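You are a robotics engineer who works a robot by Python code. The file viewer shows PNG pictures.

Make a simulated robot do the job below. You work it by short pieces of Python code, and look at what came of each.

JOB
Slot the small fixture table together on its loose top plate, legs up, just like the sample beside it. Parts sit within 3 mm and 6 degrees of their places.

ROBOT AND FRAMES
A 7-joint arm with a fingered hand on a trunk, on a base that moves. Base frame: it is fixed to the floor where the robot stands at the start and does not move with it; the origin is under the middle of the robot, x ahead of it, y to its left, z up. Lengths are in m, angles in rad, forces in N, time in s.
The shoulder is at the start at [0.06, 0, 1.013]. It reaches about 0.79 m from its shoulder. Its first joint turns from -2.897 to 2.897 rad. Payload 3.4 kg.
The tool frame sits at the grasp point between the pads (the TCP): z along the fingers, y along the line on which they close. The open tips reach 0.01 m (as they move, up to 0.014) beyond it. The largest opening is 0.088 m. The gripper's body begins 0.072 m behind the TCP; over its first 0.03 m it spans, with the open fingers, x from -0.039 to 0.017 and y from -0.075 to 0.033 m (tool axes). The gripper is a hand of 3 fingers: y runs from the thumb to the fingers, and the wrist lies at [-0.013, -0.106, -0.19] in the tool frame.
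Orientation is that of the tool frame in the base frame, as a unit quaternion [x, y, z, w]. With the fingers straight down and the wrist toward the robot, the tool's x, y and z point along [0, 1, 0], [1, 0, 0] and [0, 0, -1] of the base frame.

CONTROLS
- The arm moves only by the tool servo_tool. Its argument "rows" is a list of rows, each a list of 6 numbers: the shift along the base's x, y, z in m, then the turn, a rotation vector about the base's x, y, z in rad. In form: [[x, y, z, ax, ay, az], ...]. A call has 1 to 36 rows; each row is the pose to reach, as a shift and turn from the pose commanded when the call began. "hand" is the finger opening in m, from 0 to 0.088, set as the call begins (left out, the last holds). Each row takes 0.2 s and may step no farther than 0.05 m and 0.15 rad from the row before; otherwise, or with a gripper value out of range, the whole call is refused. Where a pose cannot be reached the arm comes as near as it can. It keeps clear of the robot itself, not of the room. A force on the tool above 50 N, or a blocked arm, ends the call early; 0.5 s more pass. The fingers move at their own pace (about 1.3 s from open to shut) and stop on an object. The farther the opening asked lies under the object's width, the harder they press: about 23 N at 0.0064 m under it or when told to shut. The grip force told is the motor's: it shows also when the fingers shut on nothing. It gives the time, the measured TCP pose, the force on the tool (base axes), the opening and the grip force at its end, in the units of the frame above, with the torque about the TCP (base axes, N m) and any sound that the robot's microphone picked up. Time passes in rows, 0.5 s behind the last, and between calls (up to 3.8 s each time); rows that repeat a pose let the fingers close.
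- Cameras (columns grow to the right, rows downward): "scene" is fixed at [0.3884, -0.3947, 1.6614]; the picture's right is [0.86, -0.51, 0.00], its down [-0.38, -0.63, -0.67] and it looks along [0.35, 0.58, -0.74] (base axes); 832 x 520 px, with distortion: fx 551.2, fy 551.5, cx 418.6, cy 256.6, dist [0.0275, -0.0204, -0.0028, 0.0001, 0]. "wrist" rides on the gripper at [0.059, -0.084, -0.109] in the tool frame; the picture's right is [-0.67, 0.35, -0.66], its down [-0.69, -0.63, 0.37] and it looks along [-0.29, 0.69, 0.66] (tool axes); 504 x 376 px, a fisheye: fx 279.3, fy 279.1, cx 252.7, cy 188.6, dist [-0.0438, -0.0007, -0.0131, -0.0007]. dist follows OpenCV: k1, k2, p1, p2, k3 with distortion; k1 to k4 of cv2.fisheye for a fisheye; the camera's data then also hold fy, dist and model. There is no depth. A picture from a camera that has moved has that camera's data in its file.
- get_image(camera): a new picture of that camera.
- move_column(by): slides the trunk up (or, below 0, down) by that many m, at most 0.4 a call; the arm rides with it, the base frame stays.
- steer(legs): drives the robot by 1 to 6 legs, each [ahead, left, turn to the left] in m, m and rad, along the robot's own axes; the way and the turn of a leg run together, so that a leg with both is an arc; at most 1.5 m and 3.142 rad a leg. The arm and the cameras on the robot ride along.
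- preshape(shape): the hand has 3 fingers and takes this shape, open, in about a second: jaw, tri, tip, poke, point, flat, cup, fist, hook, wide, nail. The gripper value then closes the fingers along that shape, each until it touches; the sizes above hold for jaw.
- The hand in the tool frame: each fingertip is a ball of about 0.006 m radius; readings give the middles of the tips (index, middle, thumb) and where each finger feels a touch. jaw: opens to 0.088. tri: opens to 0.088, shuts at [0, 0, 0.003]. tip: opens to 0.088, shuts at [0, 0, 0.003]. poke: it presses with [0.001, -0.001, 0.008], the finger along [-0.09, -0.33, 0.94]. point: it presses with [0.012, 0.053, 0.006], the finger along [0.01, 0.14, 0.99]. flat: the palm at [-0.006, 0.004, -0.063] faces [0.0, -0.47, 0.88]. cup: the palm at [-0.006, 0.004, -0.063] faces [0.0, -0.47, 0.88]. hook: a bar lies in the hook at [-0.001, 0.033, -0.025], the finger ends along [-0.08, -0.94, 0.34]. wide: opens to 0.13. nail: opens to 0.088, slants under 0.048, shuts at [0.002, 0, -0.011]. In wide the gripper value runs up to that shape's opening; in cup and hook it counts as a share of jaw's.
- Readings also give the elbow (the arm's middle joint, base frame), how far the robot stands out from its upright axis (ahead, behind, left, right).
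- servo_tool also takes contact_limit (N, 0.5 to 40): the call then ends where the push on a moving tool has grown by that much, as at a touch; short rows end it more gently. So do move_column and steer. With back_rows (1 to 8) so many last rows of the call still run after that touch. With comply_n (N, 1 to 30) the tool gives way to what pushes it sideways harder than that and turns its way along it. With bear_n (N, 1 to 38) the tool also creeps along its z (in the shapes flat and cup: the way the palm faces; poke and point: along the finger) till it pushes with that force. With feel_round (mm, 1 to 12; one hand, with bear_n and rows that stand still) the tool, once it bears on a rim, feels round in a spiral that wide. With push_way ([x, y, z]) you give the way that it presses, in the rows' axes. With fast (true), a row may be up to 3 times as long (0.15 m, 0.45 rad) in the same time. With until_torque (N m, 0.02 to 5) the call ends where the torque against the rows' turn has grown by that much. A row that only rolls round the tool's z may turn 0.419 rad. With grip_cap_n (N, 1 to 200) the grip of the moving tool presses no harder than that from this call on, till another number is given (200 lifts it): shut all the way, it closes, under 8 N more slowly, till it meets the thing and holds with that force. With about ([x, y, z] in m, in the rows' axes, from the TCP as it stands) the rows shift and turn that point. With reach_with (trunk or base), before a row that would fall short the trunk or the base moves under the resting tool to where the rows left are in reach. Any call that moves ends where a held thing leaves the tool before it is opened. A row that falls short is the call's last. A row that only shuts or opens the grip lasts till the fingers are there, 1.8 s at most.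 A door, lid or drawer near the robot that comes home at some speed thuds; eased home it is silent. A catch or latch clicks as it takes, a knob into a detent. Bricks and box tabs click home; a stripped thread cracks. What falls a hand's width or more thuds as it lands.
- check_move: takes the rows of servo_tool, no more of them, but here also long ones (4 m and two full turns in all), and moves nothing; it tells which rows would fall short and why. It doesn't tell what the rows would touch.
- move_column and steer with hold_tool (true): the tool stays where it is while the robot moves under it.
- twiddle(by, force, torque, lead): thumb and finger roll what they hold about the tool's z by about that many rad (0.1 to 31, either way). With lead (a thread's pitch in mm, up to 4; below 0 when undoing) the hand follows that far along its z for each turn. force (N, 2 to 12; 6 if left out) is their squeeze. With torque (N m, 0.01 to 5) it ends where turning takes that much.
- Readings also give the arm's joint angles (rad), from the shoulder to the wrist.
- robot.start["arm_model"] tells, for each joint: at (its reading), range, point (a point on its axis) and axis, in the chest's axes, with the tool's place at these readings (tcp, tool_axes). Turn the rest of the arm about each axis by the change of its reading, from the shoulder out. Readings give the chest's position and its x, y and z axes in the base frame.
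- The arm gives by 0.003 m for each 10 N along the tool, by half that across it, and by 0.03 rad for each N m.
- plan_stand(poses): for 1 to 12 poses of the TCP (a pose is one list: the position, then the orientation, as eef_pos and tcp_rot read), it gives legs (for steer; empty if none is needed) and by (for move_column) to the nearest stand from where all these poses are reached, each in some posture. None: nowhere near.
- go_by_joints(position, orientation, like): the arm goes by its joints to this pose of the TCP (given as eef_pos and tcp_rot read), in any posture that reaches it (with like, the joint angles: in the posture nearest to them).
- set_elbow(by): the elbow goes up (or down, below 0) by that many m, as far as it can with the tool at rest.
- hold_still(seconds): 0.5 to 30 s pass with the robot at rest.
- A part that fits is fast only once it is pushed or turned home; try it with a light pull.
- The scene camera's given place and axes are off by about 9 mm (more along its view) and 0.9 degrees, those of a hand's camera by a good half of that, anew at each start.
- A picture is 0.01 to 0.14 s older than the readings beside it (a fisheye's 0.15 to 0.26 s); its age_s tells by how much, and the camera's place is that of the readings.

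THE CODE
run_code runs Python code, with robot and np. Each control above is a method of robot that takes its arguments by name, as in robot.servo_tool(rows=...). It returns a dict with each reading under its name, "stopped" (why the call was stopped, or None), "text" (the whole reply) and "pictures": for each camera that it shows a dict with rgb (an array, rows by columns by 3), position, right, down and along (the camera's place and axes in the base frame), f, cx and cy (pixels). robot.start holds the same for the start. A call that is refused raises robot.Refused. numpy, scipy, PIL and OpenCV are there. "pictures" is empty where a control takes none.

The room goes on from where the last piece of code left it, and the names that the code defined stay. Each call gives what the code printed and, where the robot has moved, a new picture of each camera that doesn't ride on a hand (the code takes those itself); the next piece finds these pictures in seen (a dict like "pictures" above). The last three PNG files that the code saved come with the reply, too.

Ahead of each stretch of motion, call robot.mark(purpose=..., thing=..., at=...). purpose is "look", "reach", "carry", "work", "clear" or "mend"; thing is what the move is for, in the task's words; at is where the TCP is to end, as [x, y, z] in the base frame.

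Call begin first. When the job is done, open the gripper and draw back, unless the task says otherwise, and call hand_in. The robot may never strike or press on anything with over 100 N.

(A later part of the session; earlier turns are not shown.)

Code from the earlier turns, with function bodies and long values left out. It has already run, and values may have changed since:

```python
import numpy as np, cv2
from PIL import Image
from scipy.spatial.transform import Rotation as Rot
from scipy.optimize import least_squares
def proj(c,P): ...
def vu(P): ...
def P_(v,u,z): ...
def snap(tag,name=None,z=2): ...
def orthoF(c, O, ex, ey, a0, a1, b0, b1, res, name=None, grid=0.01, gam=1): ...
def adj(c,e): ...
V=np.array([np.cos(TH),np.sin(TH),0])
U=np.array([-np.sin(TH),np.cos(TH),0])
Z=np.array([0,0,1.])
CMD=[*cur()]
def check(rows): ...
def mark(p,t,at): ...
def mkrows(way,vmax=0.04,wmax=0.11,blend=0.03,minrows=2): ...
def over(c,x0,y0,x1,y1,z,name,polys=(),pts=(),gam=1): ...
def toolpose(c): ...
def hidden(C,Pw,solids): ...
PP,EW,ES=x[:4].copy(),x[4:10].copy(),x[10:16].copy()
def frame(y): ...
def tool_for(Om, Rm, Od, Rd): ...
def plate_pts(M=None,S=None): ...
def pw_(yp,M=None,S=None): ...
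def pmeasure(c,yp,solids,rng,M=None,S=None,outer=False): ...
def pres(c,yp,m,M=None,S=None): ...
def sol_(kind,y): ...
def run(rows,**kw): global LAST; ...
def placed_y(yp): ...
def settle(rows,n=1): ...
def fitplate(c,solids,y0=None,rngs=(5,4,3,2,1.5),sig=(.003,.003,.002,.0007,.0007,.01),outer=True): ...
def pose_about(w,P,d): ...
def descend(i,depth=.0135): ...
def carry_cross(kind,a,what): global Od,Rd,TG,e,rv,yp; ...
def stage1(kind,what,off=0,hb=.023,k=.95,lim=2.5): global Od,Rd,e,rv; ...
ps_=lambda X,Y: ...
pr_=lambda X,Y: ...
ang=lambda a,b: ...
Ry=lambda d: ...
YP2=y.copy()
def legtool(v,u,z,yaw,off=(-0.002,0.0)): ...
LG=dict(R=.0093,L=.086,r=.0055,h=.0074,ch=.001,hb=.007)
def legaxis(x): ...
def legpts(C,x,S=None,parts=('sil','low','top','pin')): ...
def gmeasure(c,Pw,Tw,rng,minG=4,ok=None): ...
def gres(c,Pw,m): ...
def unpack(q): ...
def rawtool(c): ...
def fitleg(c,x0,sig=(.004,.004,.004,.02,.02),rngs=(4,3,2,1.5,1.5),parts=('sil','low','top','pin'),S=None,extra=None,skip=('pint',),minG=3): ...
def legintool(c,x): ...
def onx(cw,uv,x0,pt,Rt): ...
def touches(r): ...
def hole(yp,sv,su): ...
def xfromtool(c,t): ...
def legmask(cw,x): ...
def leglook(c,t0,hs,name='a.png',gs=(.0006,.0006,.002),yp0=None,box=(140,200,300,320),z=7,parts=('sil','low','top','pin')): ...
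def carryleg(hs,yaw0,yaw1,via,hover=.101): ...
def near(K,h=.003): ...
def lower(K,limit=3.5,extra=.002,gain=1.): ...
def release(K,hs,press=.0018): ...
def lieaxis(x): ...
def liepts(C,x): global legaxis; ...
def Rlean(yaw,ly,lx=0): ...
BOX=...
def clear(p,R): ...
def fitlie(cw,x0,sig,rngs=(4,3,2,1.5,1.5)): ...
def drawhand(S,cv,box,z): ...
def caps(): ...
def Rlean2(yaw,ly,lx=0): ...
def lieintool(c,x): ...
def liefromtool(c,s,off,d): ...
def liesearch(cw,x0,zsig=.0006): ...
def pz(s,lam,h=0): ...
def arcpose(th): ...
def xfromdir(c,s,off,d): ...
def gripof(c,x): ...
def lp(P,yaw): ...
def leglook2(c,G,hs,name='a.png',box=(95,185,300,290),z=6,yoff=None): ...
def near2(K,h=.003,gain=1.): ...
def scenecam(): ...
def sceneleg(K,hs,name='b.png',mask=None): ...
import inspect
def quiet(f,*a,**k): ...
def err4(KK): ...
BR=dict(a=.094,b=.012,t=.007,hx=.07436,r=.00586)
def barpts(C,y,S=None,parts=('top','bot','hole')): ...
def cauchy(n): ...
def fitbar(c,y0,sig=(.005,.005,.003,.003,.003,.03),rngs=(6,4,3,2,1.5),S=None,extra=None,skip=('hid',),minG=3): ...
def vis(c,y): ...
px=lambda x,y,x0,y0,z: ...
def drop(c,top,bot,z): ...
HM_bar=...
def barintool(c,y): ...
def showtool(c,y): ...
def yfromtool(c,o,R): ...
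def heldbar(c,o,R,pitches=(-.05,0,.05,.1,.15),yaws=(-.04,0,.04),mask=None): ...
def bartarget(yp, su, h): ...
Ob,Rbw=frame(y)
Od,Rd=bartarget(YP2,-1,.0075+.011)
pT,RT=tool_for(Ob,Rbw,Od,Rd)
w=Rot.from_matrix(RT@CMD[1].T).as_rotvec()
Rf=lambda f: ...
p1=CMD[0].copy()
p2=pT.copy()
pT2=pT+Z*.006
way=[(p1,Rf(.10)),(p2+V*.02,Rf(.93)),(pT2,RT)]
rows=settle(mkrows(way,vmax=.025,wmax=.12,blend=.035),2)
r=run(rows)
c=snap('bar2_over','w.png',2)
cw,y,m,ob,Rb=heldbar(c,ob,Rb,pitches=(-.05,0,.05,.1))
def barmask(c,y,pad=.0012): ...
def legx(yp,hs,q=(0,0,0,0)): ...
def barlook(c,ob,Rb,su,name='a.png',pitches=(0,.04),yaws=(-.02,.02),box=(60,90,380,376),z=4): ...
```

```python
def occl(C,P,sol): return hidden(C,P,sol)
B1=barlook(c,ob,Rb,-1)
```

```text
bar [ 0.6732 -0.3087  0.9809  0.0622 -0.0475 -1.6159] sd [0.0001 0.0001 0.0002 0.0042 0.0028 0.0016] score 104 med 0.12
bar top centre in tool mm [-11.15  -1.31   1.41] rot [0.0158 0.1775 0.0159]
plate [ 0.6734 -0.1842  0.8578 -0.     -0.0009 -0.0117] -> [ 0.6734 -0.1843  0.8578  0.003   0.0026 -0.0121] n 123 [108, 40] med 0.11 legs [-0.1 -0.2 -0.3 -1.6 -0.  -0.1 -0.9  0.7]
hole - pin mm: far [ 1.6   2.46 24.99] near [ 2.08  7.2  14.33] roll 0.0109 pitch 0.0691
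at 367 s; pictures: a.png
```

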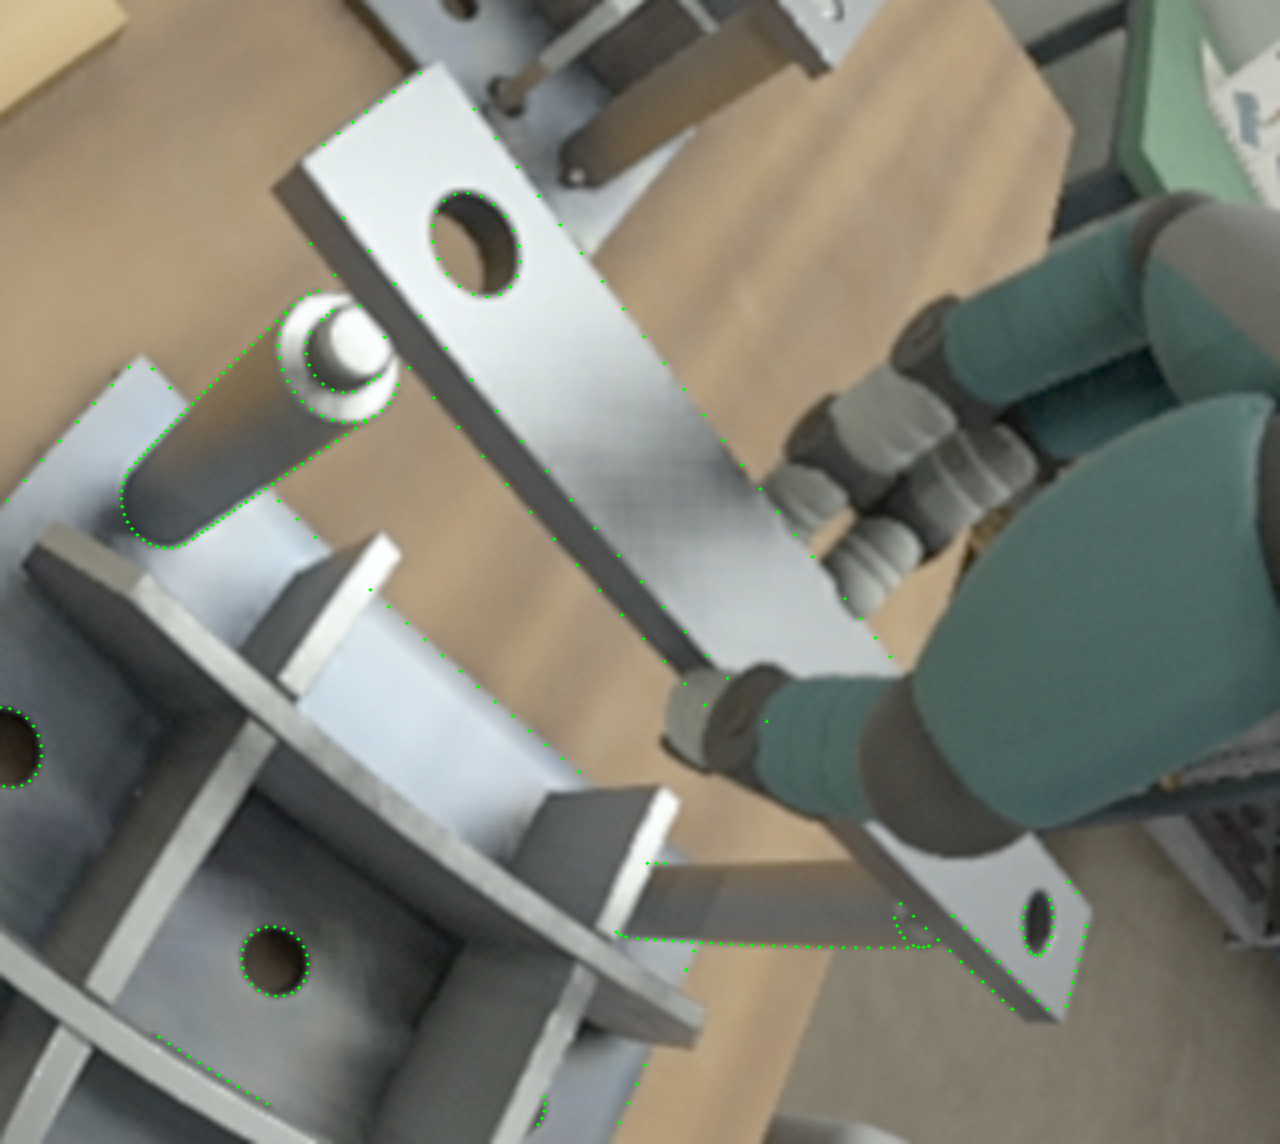

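```python
def baralign(B,h,pitch=0.):
    A,Bn=B['pins']; ex=(A-Bn)/np.linalg.norm(A-Bn); n=frame(B['yp'])[1][:,2]; n=n-ex*(n@ex); n/=np.linalg.norm(n); Rd=np.c_[ex,np.cross(n,ex),n]@Rot.from_rotvec([0,-pitch,0]).as_matrix()
    Od=(A+Bn)/2+n*h+Rd[:,2]*BR['t']; O,R=frame(B['y']); D=Rd@R.T; pt,Rt=toolpose(B['c'])
    return Od+D@(pt-O)-pt,Rot.from_matrix(D).as_rotvec()
d,w_=baralign(B1,.0045,-.005); print(np.round(vu(d)*1000,2),w_)
rows=settle(np.array([[*(d*[f_,f_,k_]),*(w_*f_)] for f_,k_ in((.3,.15),(.7,.45),(1,.8),(1,1))]),2)
r=run(rows,contact_limit=3)
c=snap('bar2_near'); B2=barlook(c,B1['ob'],B1['Rb'],-1)
```

```text
[ -1.24  -4.46 -15.99] [-0.0256  0.0728  0.0317]
t 368.6 stop:  | vuz [ 0.6837 -0.3161  0.9633] cmd [ 0.6846 -0.3158  0.966 ] F [ 0.  -0.3 -2.7] mean T [-0.01 -0.02  0.  ] open 0.0183 grip 23.3 q [0.173, 0.084, 0.126, 1.983, -0.7, 1.311, 1.745]
  * touch: [[0.0048, 0.0116, 0.003], [-0.009, 0.0127, 0.0027], [0.0001, -0.0143, 0.0012]]
bar [ 0.6719 -0.3148  0.9652  0.0073  0.0068 -1.5468] sd [0.0001 0.0001 0.0002 0.0042 0.0029 0.0015] score 101 med 0.14
bar top centre in tool mm [-11.64  -0.77   1.6 ] rot [ 0.0171  0.185  -0.0228]
plate [ 0.6755 -0.1848  0.8587 -0.     -0.001  -0.0006] -> [ 0.6755 -0.1848  0.8591 -0.001   0.0006 -0.001 ] n 102 [68, 40] med 0.1 legs [-0.2 -0.2 -0.8 -0.9 -0.2 -0.3 -2.4 -0.9]
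hole - pin mm: far [-3.26  0.8   2.21] near [-3.14 -2.86  2.06] roll 0.009 pitch 0.0004
at 369 s; pictures: scene, a.png
```

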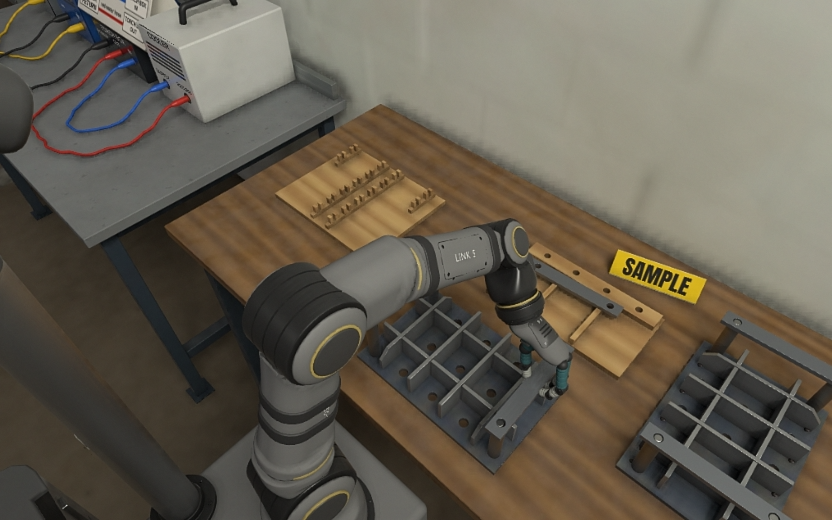

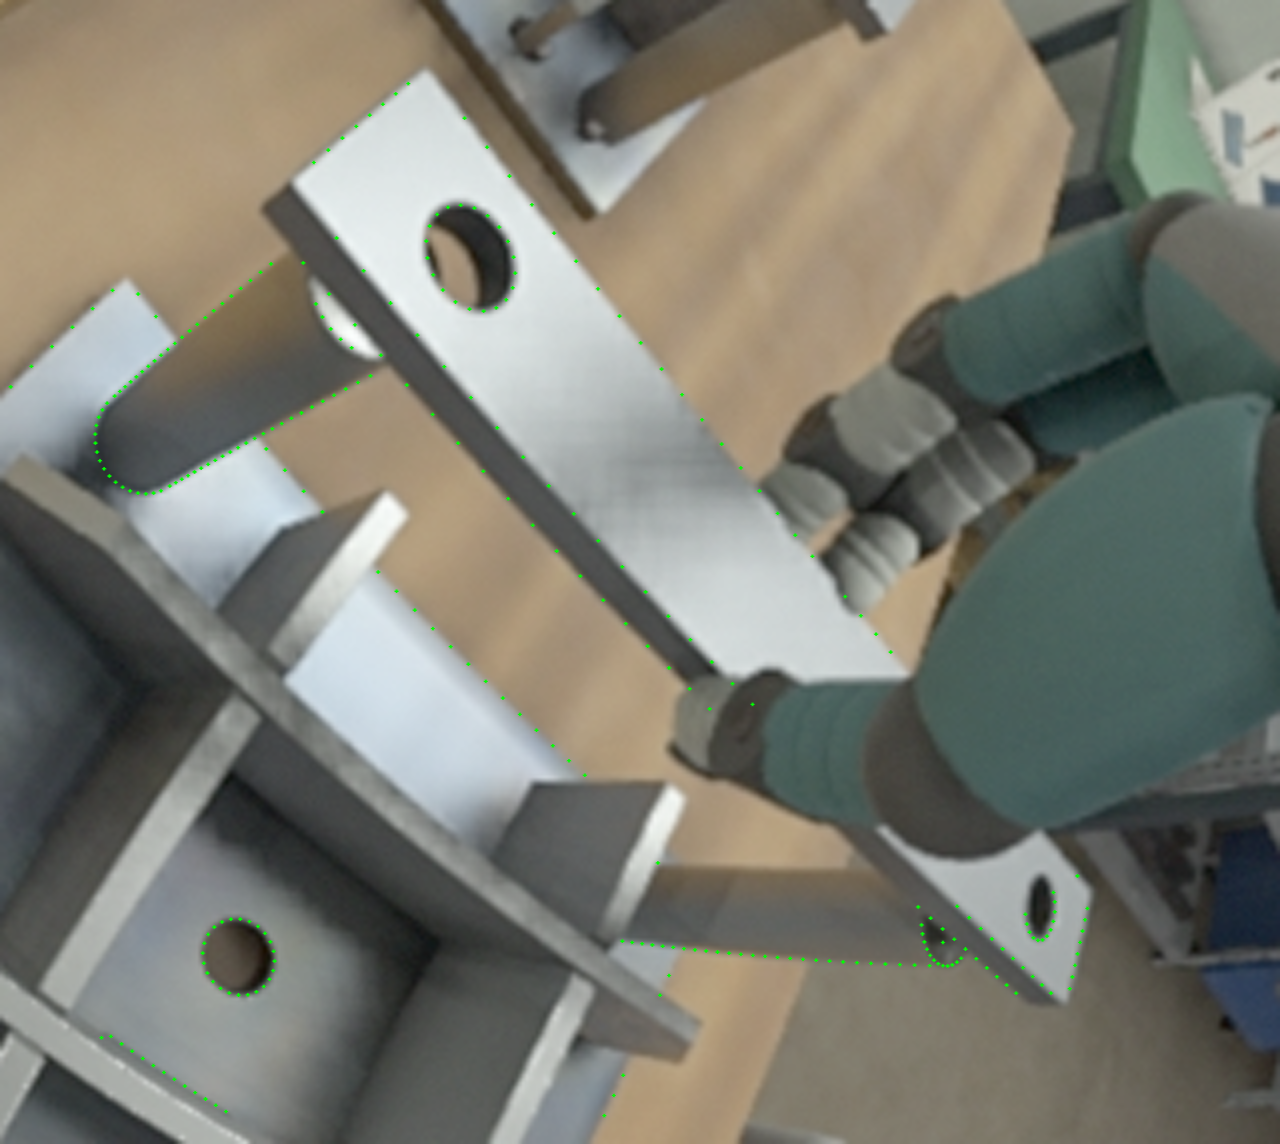

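```python
d,w_=baralign(B2,.0026,0.0); w_[:2]*=.5; print(np.round(vu(d)*1000,2),w_)
rows=settle(np.array([[*(d*f_),*(w_*f_)] for f_ in (.45,.85,1)]),2)
r=run(rows,contact_limit=3)
c=snap('bar2_near2'); B3=barlook(c,B2['ob'],B2['Rb'],-1)
```

```text
[3.19 0.81 0.46] [-0.0049 -0.0009 -0.0246]
t 369.9 stop:  | vuz [ 0.6882 -0.3143  0.9652] cmd [ 0.6878 -0.315   0.9665] F [-0.   0.3 -3. ] mean T [-0.01 -0.05  0.03] open 0.0182 grip 22.8 q [0.169, 0.108, 0.127, 1.953, -0.698, 1.337, 1.765]
  * touch: [[0.0055, 0.0115, 0.0042], [-0.0077, 0.012, 0.0029], [0.0009, -0.0141, 0.0019]]
bar [ 0.6766 -0.3144  0.9639  0.0013  0.0008 -1.5719] sd [0.0001 0.0001 0.0002 0.0042 0.0028 0.0014] score 100 med 0.13
bar top centre in tool mm [-11.46  -0.73   1.66] rot [ 0.0155  0.1876 -0.0225]
plate [ 0.6768 -0.1856  0.8569 -0.     -0.001   0.0005] -> [ 0.6768 -0.1857  0.8569  0.0004 -0.0007 -0.0001] n 113 [73, 32] med 0.09 legs [-0.2 -0.3 -0.  -1.7  0.  -0.2 -1.   1. ]
hole - pin mm: far [0.12 0.37 3.11] near [0.01 0.15 3.17] roll 0.0013 pitch 0.0003
at 370 s; pictures: scene, a.png
```

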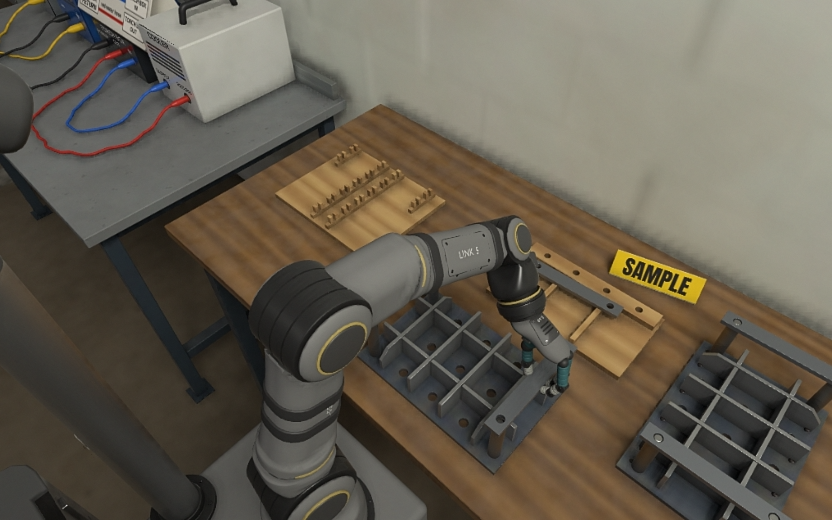

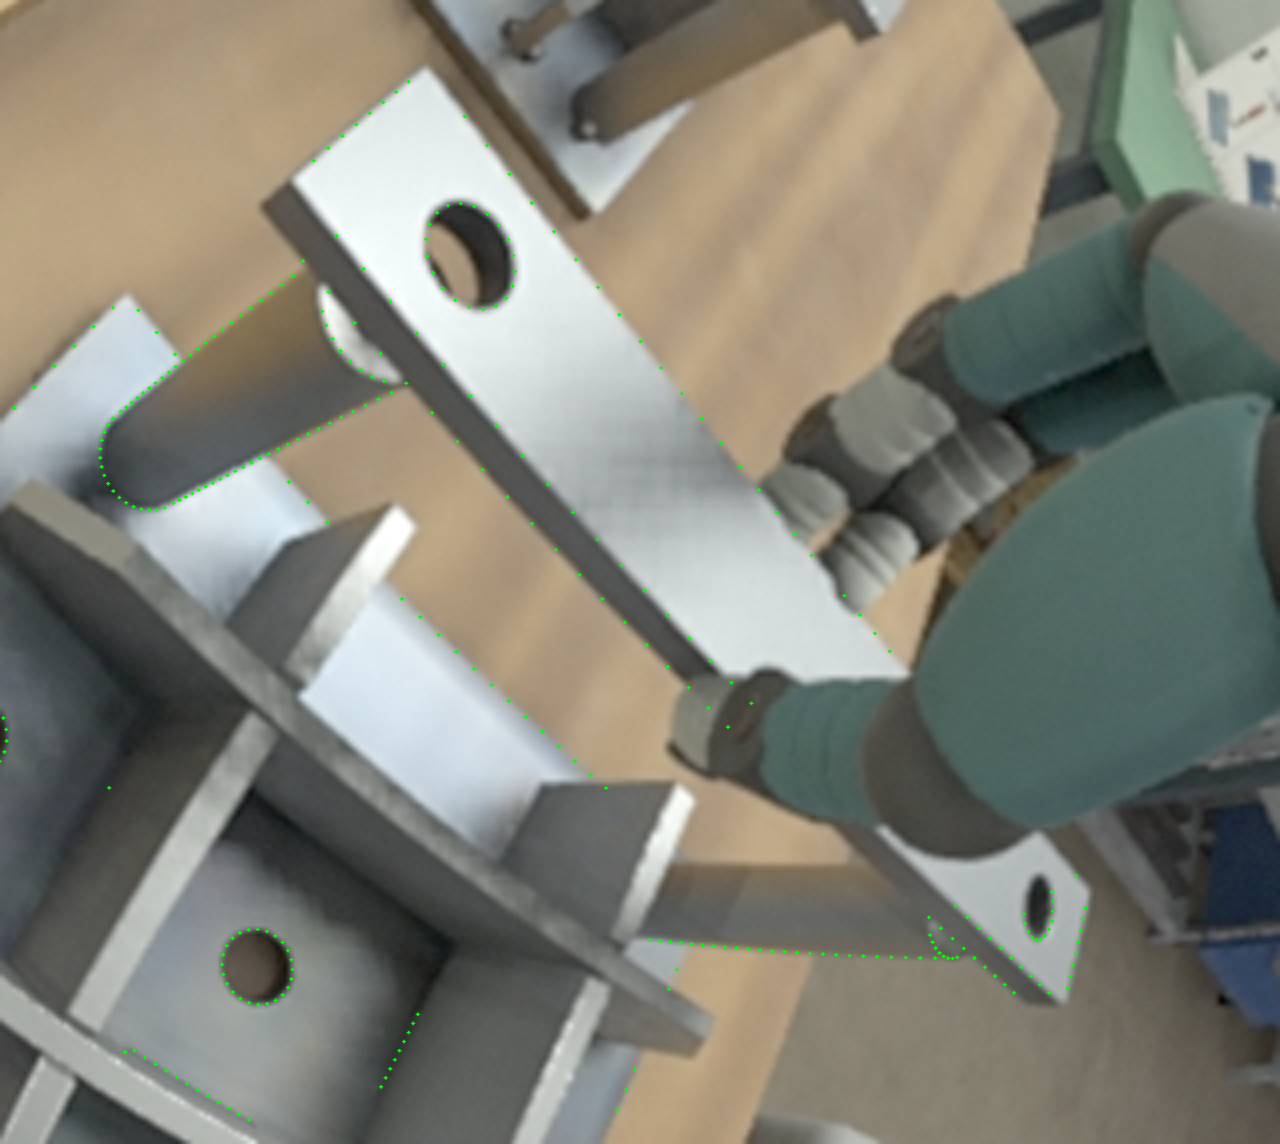

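```python
e=-(B3['holes'][0]-B3['pins'][0]+B3['holes'][1]-B3['pins'][1])/2; e[2]=0
zs=[.001,.0025,.004,.0055,.007,.009,.011,.0128]
r=run([[*(e*.7-Z*z),0,0,0] for z in zs],contact_limit=5)
c=snap('bar2_in'); B4=barlook(c,B3['ob'],B3['Rb'],-1,pitches=(-.05,0,.05))
```

```text
t 371.9 stop: stopped in row 7: the force on the tool changed by as much as was aske | vuz [ 0.6879 -0.3156  0.9599] cmd [ 0.6878 -0.3152  0.9599] F [-1.2 -0.4 -1.7]  T [ 0.03 -0.08 -0.02] open 0.0183 grip 23.0 q [0.169, 0.115, 0.124, 1.963, -0.702, 1.321, 1.775]
  * touch: [[0.0068, 0.0121, 0.0033], [-0.0083, 0.0122, 0.003], [0.001, -0.0142, 0.0021]]
bar [ 0.6749 -0.314   0.96    0.0424 -0.0276 -1.5789] sd [0.0001 0.0002 0.0002 0.0041 0.0027 0.0016] score 99 med 0.12
bar top centre in tool mm [-11.16  -1.1    1.71] rot [ 0.0225  0.2298 -0.0147]
plate [ 0.6748 -0.1847  0.8587 -0.     -0.001   0.0005] -> [ 0.6748 -0.1847  0.8591  0.0053 -0.0021  0.0004] n 100 [70, 23] med 0.1 legs [-0.2 -0.3 -0.1 -2.   0.1 -0.2  0.1 -0.2]
hole - pin mm: far [ 0.71 -0.22  0.88] near [ 0.55  0.87 -5.43] roll 0.0096 pitch 0.0445
at 372 s; pictures: scene, a.png
```

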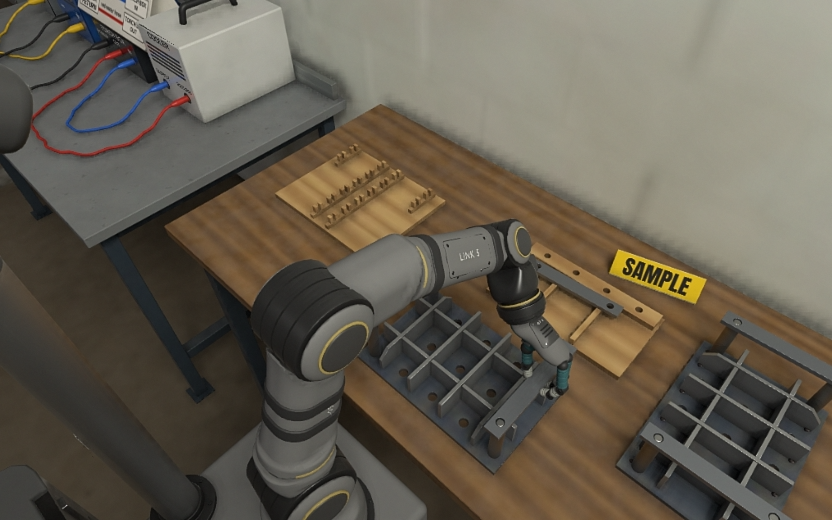

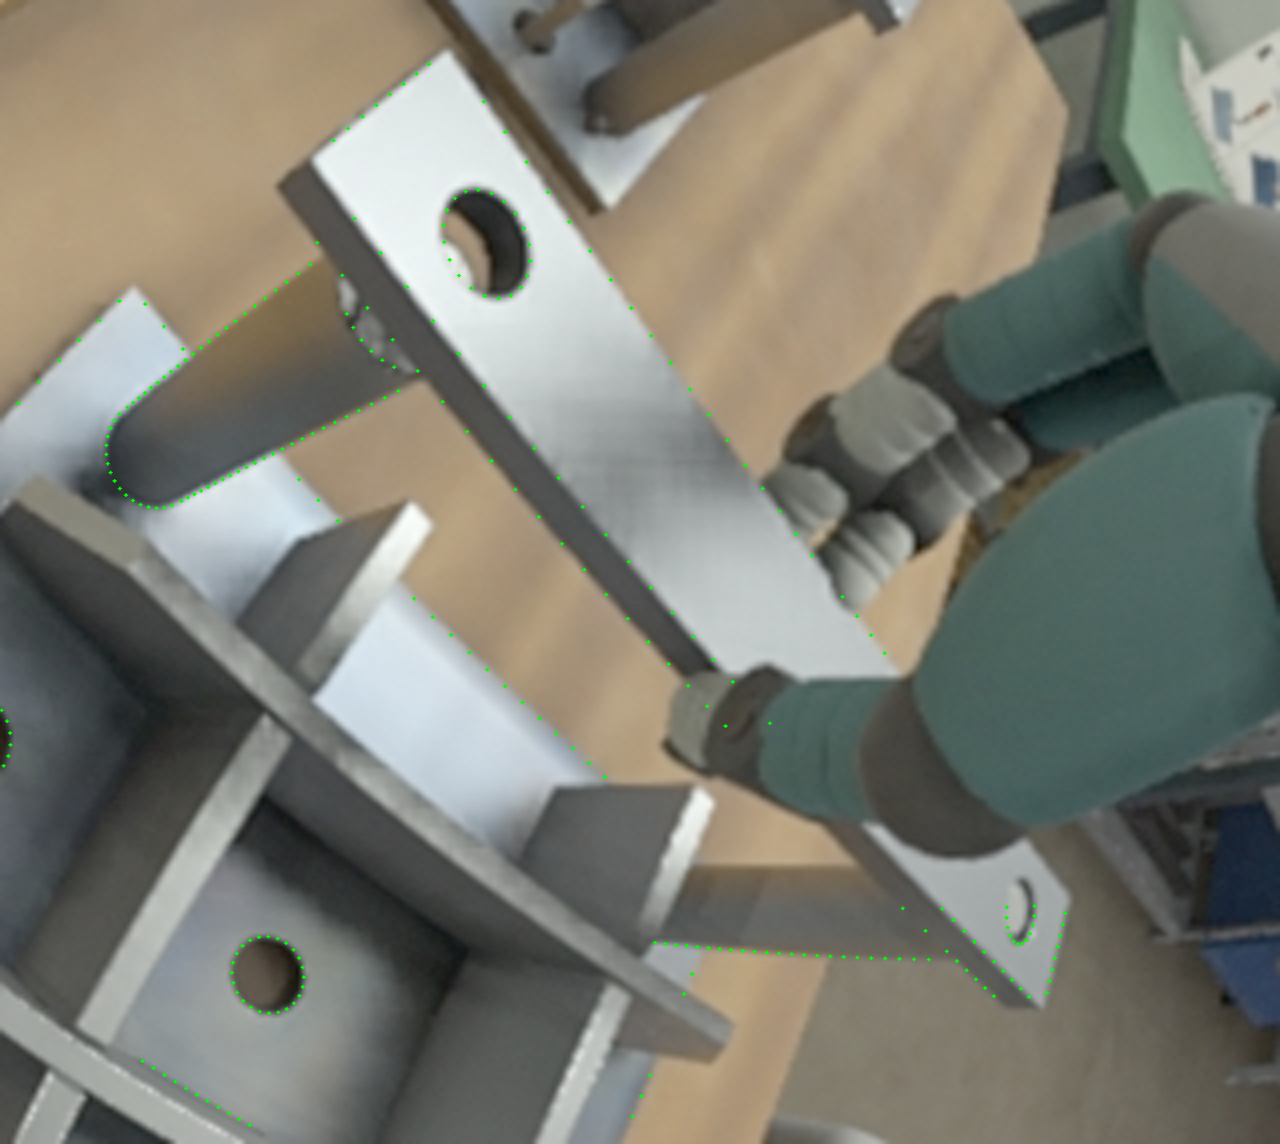

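```python
Pn=B4['pins'][1]-toolpose(B4['c'])[0]+CMD[0]
w_=Z*.0065-U*.012   # far end left and up
row=np.array(pose_about(w_,Pn,-.0003*V+Z*.0008)); print(np.round(vu(row[:3])*1000,2))
r=run([row*[.3,.3,.6,.6,.6,.2],row,row,row])
c=snap('bar2_in2'); B5=barlook(c,B4['ob'],B4['Rb'],-1,pitches=(-.04,0),box=(100,90,360,360),z=5)
```

```text
[-0.35  0.56  1.83]
t 372.7 stop:  | vuz [ 0.6869 -0.3149  0.9598] cmd [ 0.6874 -0.3147  0.9618] F [-0.5 -0.4 -3.1] mean T [ 0.01 -0.04  0.02] open 0.0183 grip 23.0 q [0.168, 0.098, 0.126, 1.979, -0.705, 1.307, 1.78]
  * touch: [[0.0054, 0.0124, 0.0035], [-0.0079, 0.0117, 0.0026], [0.0012, -0.0137, 0.0022]]
bar [ 0.675  -0.3146  0.9611  0.0332 -0.0295 -1.57  ] sd [0.     0.0002 0.0002 0.0045 0.0027 0.0017] score 98 med 0.09
bar top centre in tool mm [-11.04  -1.11   1.78] rot [ 0.0165  0.213  -0.0148]
plate [ 0.6746 -0.1855  0.8596 -0.     -0.001   0.0033] -> [ 0.6746 -0.1855  0.86    0.0049 -0.0032  0.0038] n 97 [66, 25] med 0.08 legs [-0.1 -0.3 -0.6 -1.4  0.1 -0.2  0.2 -0.4]
hole - pin mm: far [0.65 0.35 0.64] near [ 0.47  0.63 -4.83] roll 0.0024 pitch 0.0399
at 373 s; pictures: scene, a.png
```

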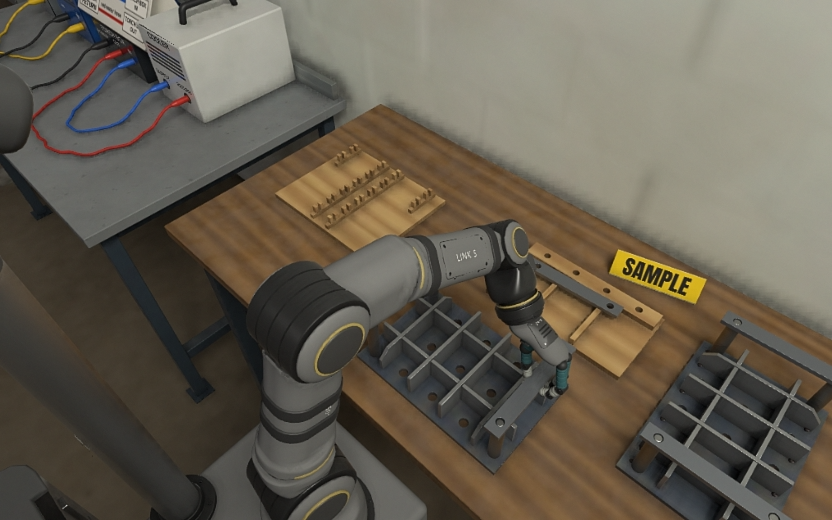

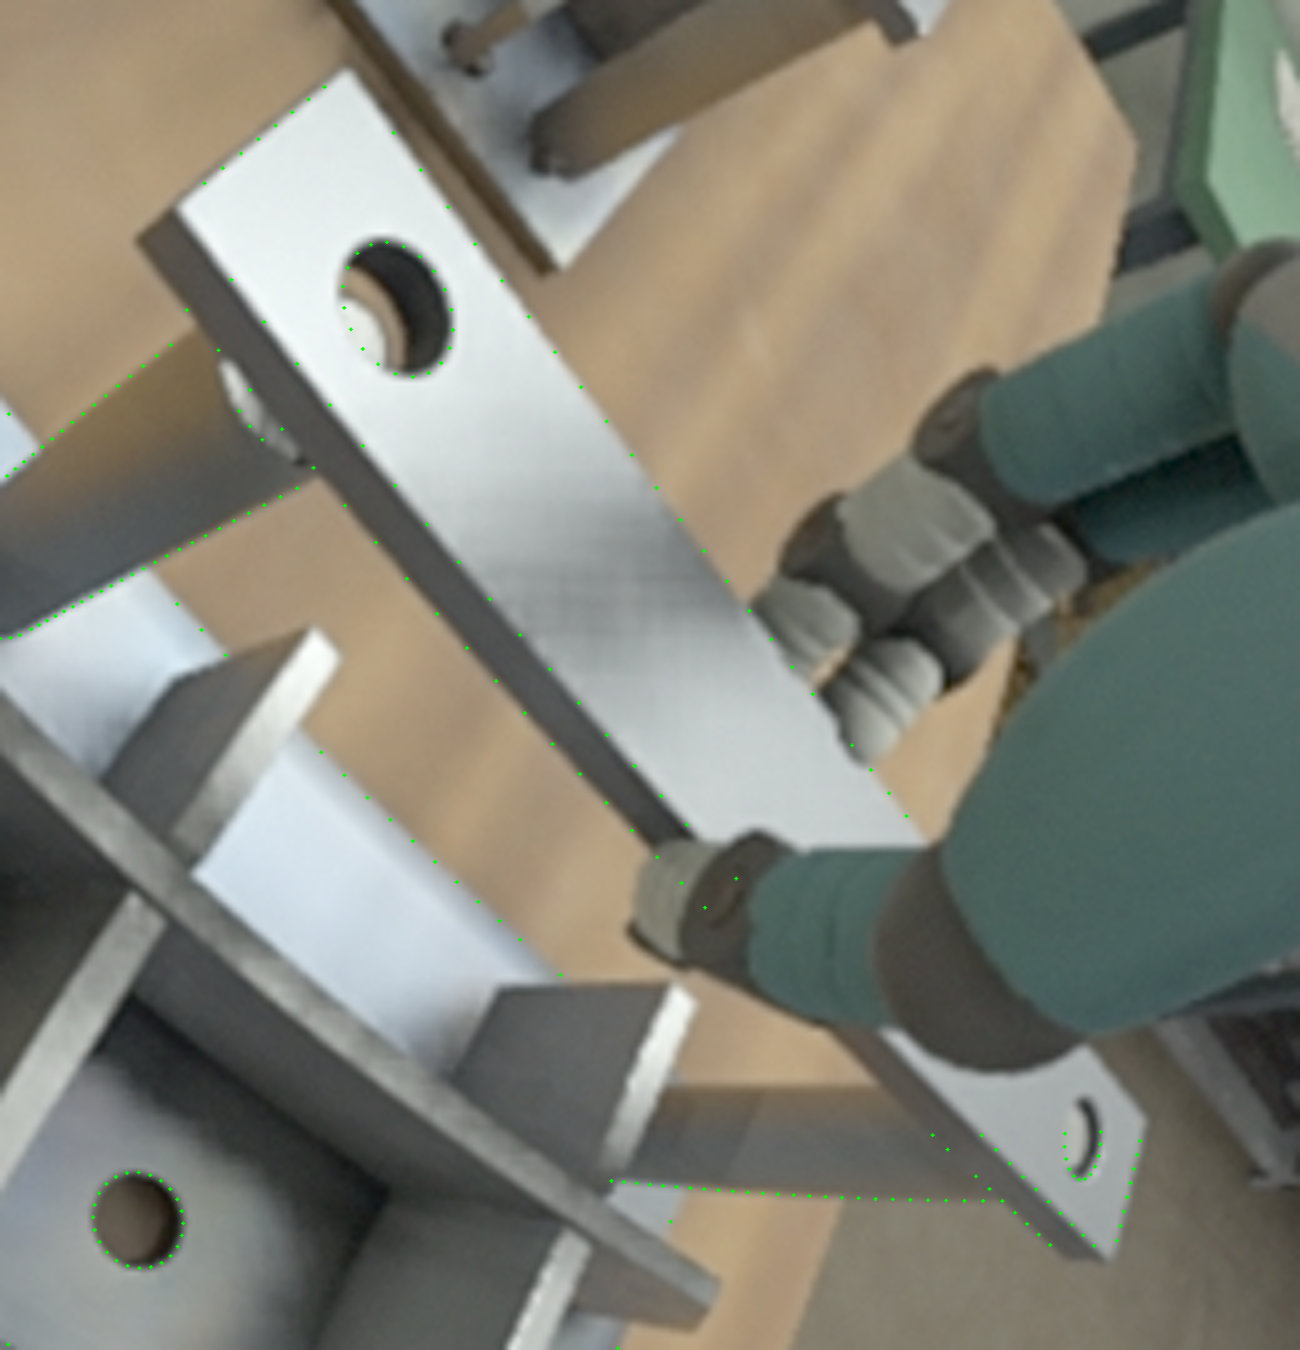

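```python
def holeview(B,name='b.png',i=0):
    cw=adj(B['c'],EW); P=B['pins'][i]; res=.00004; h=.016
    im=orthoF(cw,P,-U,V,-h,h,-h,h,res,None,grid=.002,gam=.6); im2=im.copy()
    th=np.linspace(0,2*np.pi,60); O,R=frame(B['y']); C=cw['position']
    def draw(Q,col):
        Q=C+(Q-C)*((P[2]-C[2])/(Q[:,2]-C[2]))[:,None]; xy=np.c_[((Q-P)@-U+h)/res,(h-(Q-P)@V)/res]; cv2.polylines(im2,[(xy*16).astype(np.int32)],False,col,1,cv2.LINE_AA,4)
    ring=np.cos(th)[:,None]*R[:,0]+np.sin(th)[:,None]*R[:,1]; ring2=np.cos(th)[:,None]*V+np.sin(th)[:,None]*U
    draw(B['holes'][i]+BR['r']*ring,(0,255,0)); draw(B['holes'][i]+BR['r']*ring+R[:,2]*BR['t'],(0,255,255)); draw(P+LG['r']*ring2,(255,0,0)); draw(P+LG['R']*ring2-Z*LG['h'],(255,0,255))
    Image.fromarray(np.concatenate([im,im2],1)).save(name)
holeview(B5,'b.png'); holeview(B4,'a.png'); holeview(B1,'c.png')
```

```text
at 373 s; pictures: b.png, a.png, c.png
```

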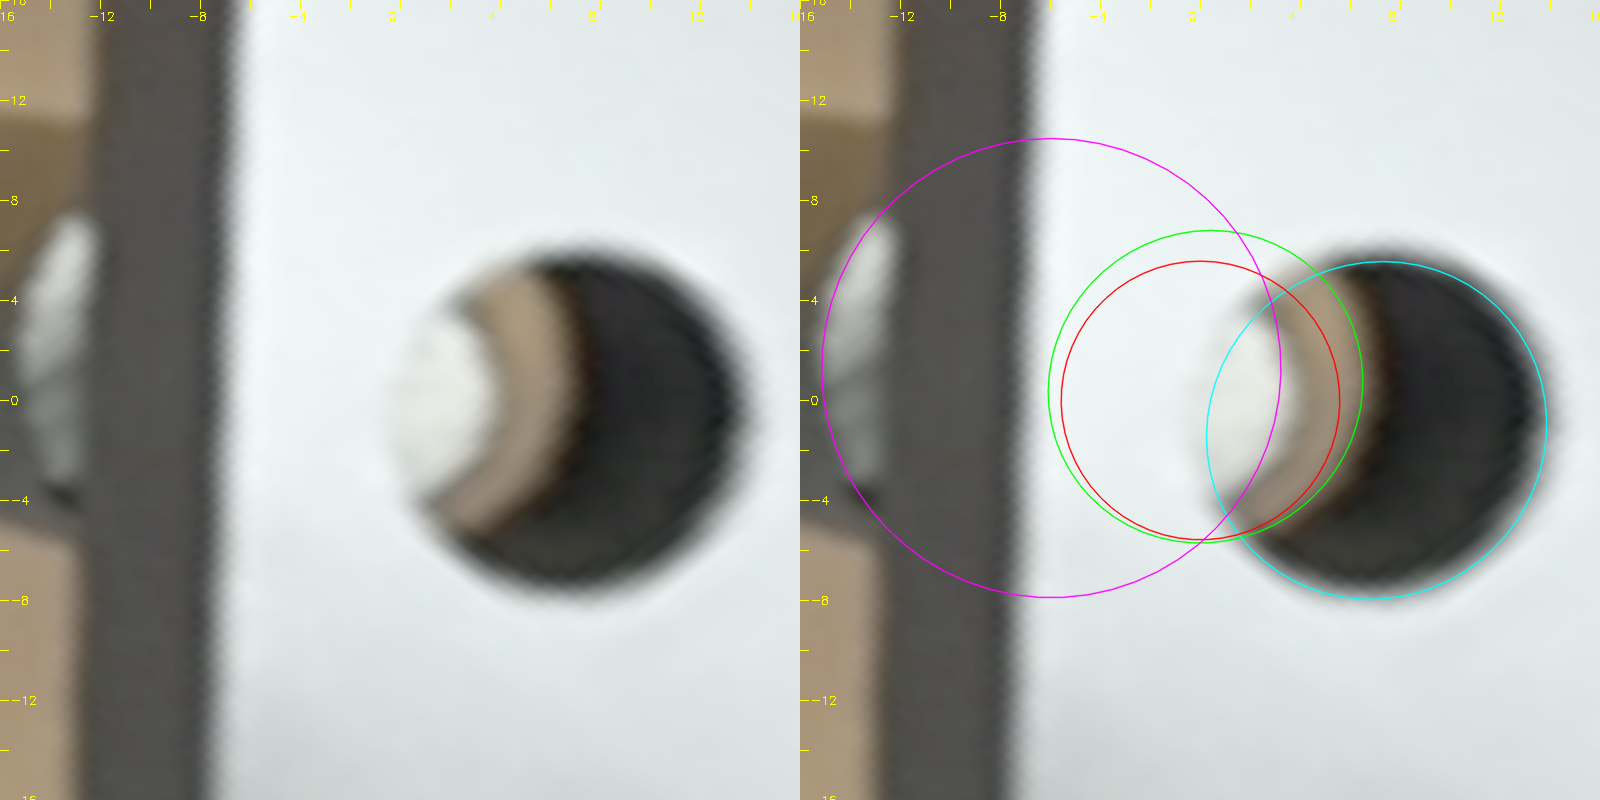

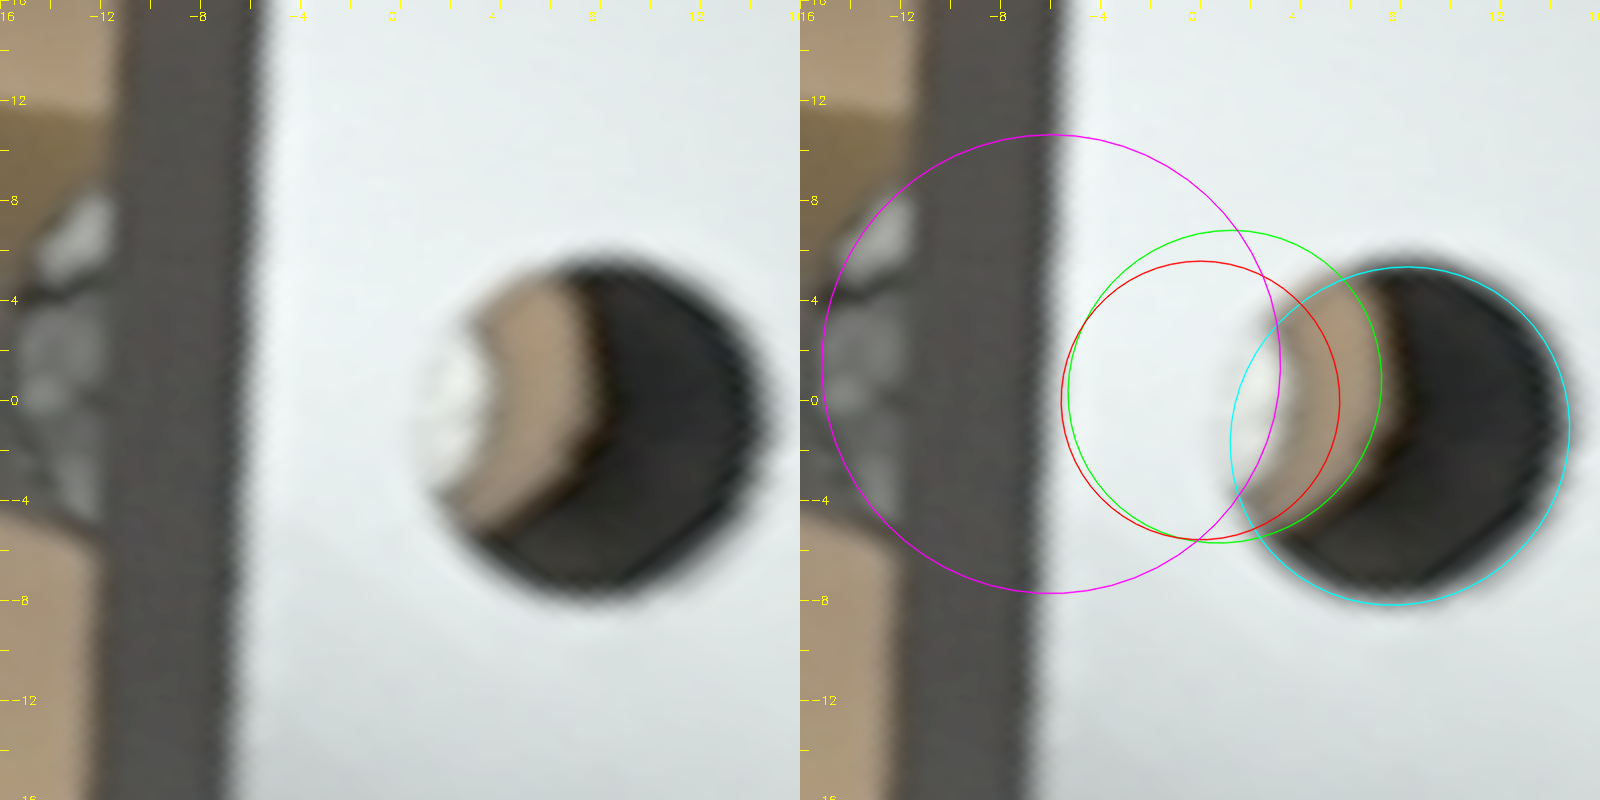

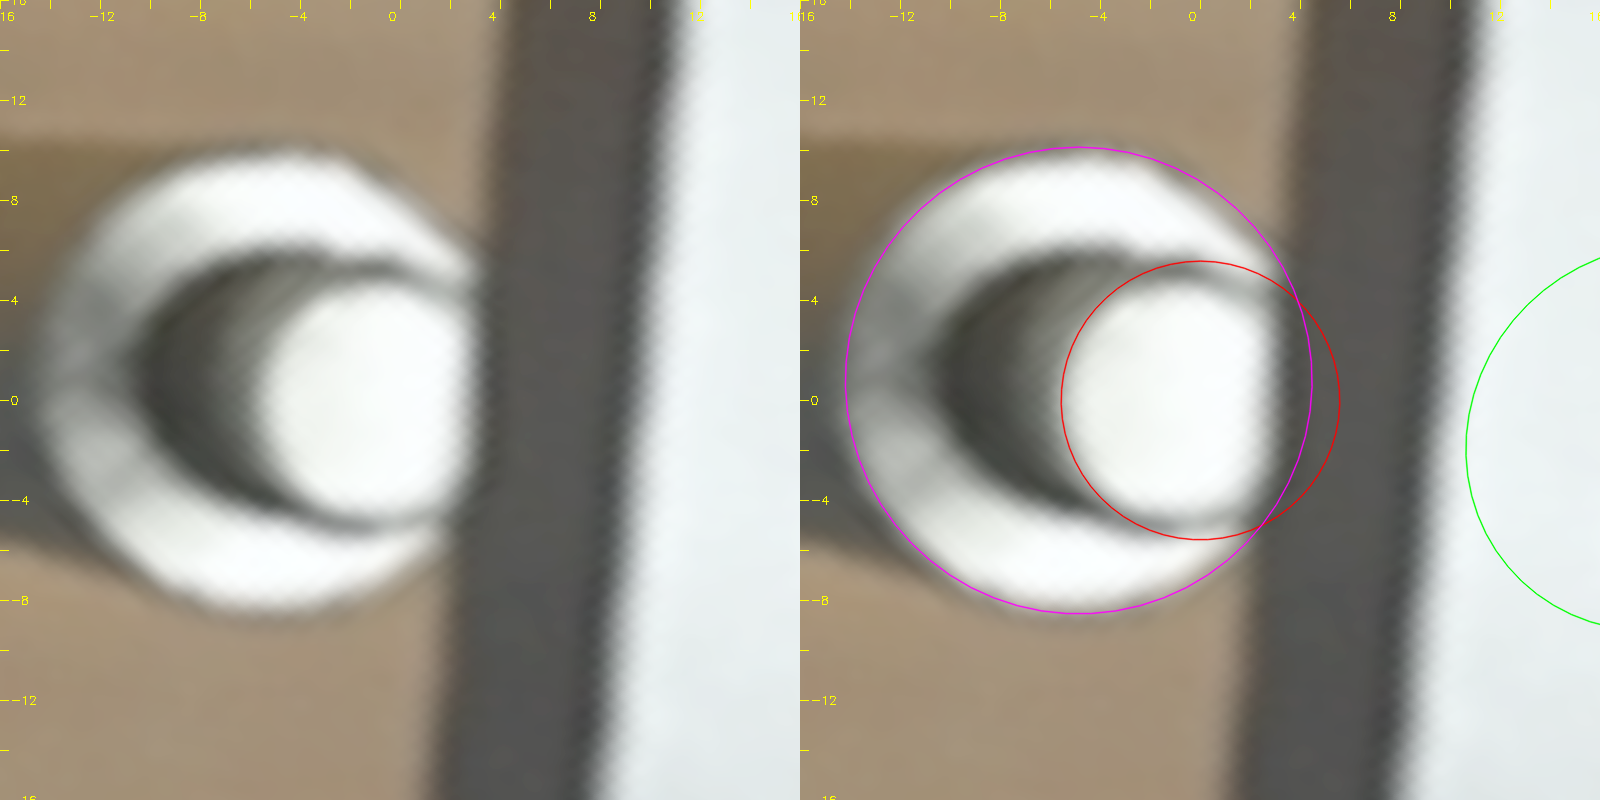

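```python
Pn=B5['pins'][1]-toolpose(B5['c'])[0]+CMD[0]
w_=Z*.0088-U*.002
row=np.array(pose_about(w_,Pn,-.0006*V)); print(np.round(vu(row[:3])*1000,2))
r=run([row*.5,row,row,row])
c=snap('bar2_in3'); B6=barlook(c,B5['ob'],B5['Rb'],-1,pitches=(0,),yaws=(0,),box=(100,90,360,360),z=4); holeview(B6,'b.png')
```

```text
[-0.61  0.75  0.17]
t 373.6 stop:  | vuz [ 0.6866 -0.3145  0.9598] cmd [ 0.6868 -0.3139  0.9619] F [-0.2  0.1 -2.9] mean T [ 0.04 -0.01  0.01] open 0.0183 grip 23.2 q [0.166, 0.093, 0.126, 1.986, -0.707, 1.302, 1.777]
  * touch: [[0.0058, 0.0124, 0.0026], [-0.0087, 0.0124, 0.0028], [0.0003, -0.0145, 0.0021]]
bar [ 0.6753 -0.313   0.9615  0.0249 -0.0279 -1.5645] sd [0.     0.0001 0.0002 0.0041 0.0027 0.0015] score 97 med 0.11
bar top centre in tool mm [-10.97  -1.02   1.81] rot [ 0.0147  0.2032 -0.012 ]
plate [ 0.6753 -0.1844  0.8594 -0.0001 -0.001   0.0049] -> [ 0.6753 -0.1845  0.8595  0.0024 -0.0034  0.0047] n 98 [63, 24] med 0.1 legs [-0.2 -0.3 -0.5 -1.9  0.1 -0.1 -0.3  0.6]
hole - pin mm: far [0.16 1.   0.73] near [ 0.02  0.38 -3.77] roll -0.0021 pitch 0.0336
at 374 s; pictures: scene, a.png, b.png
```

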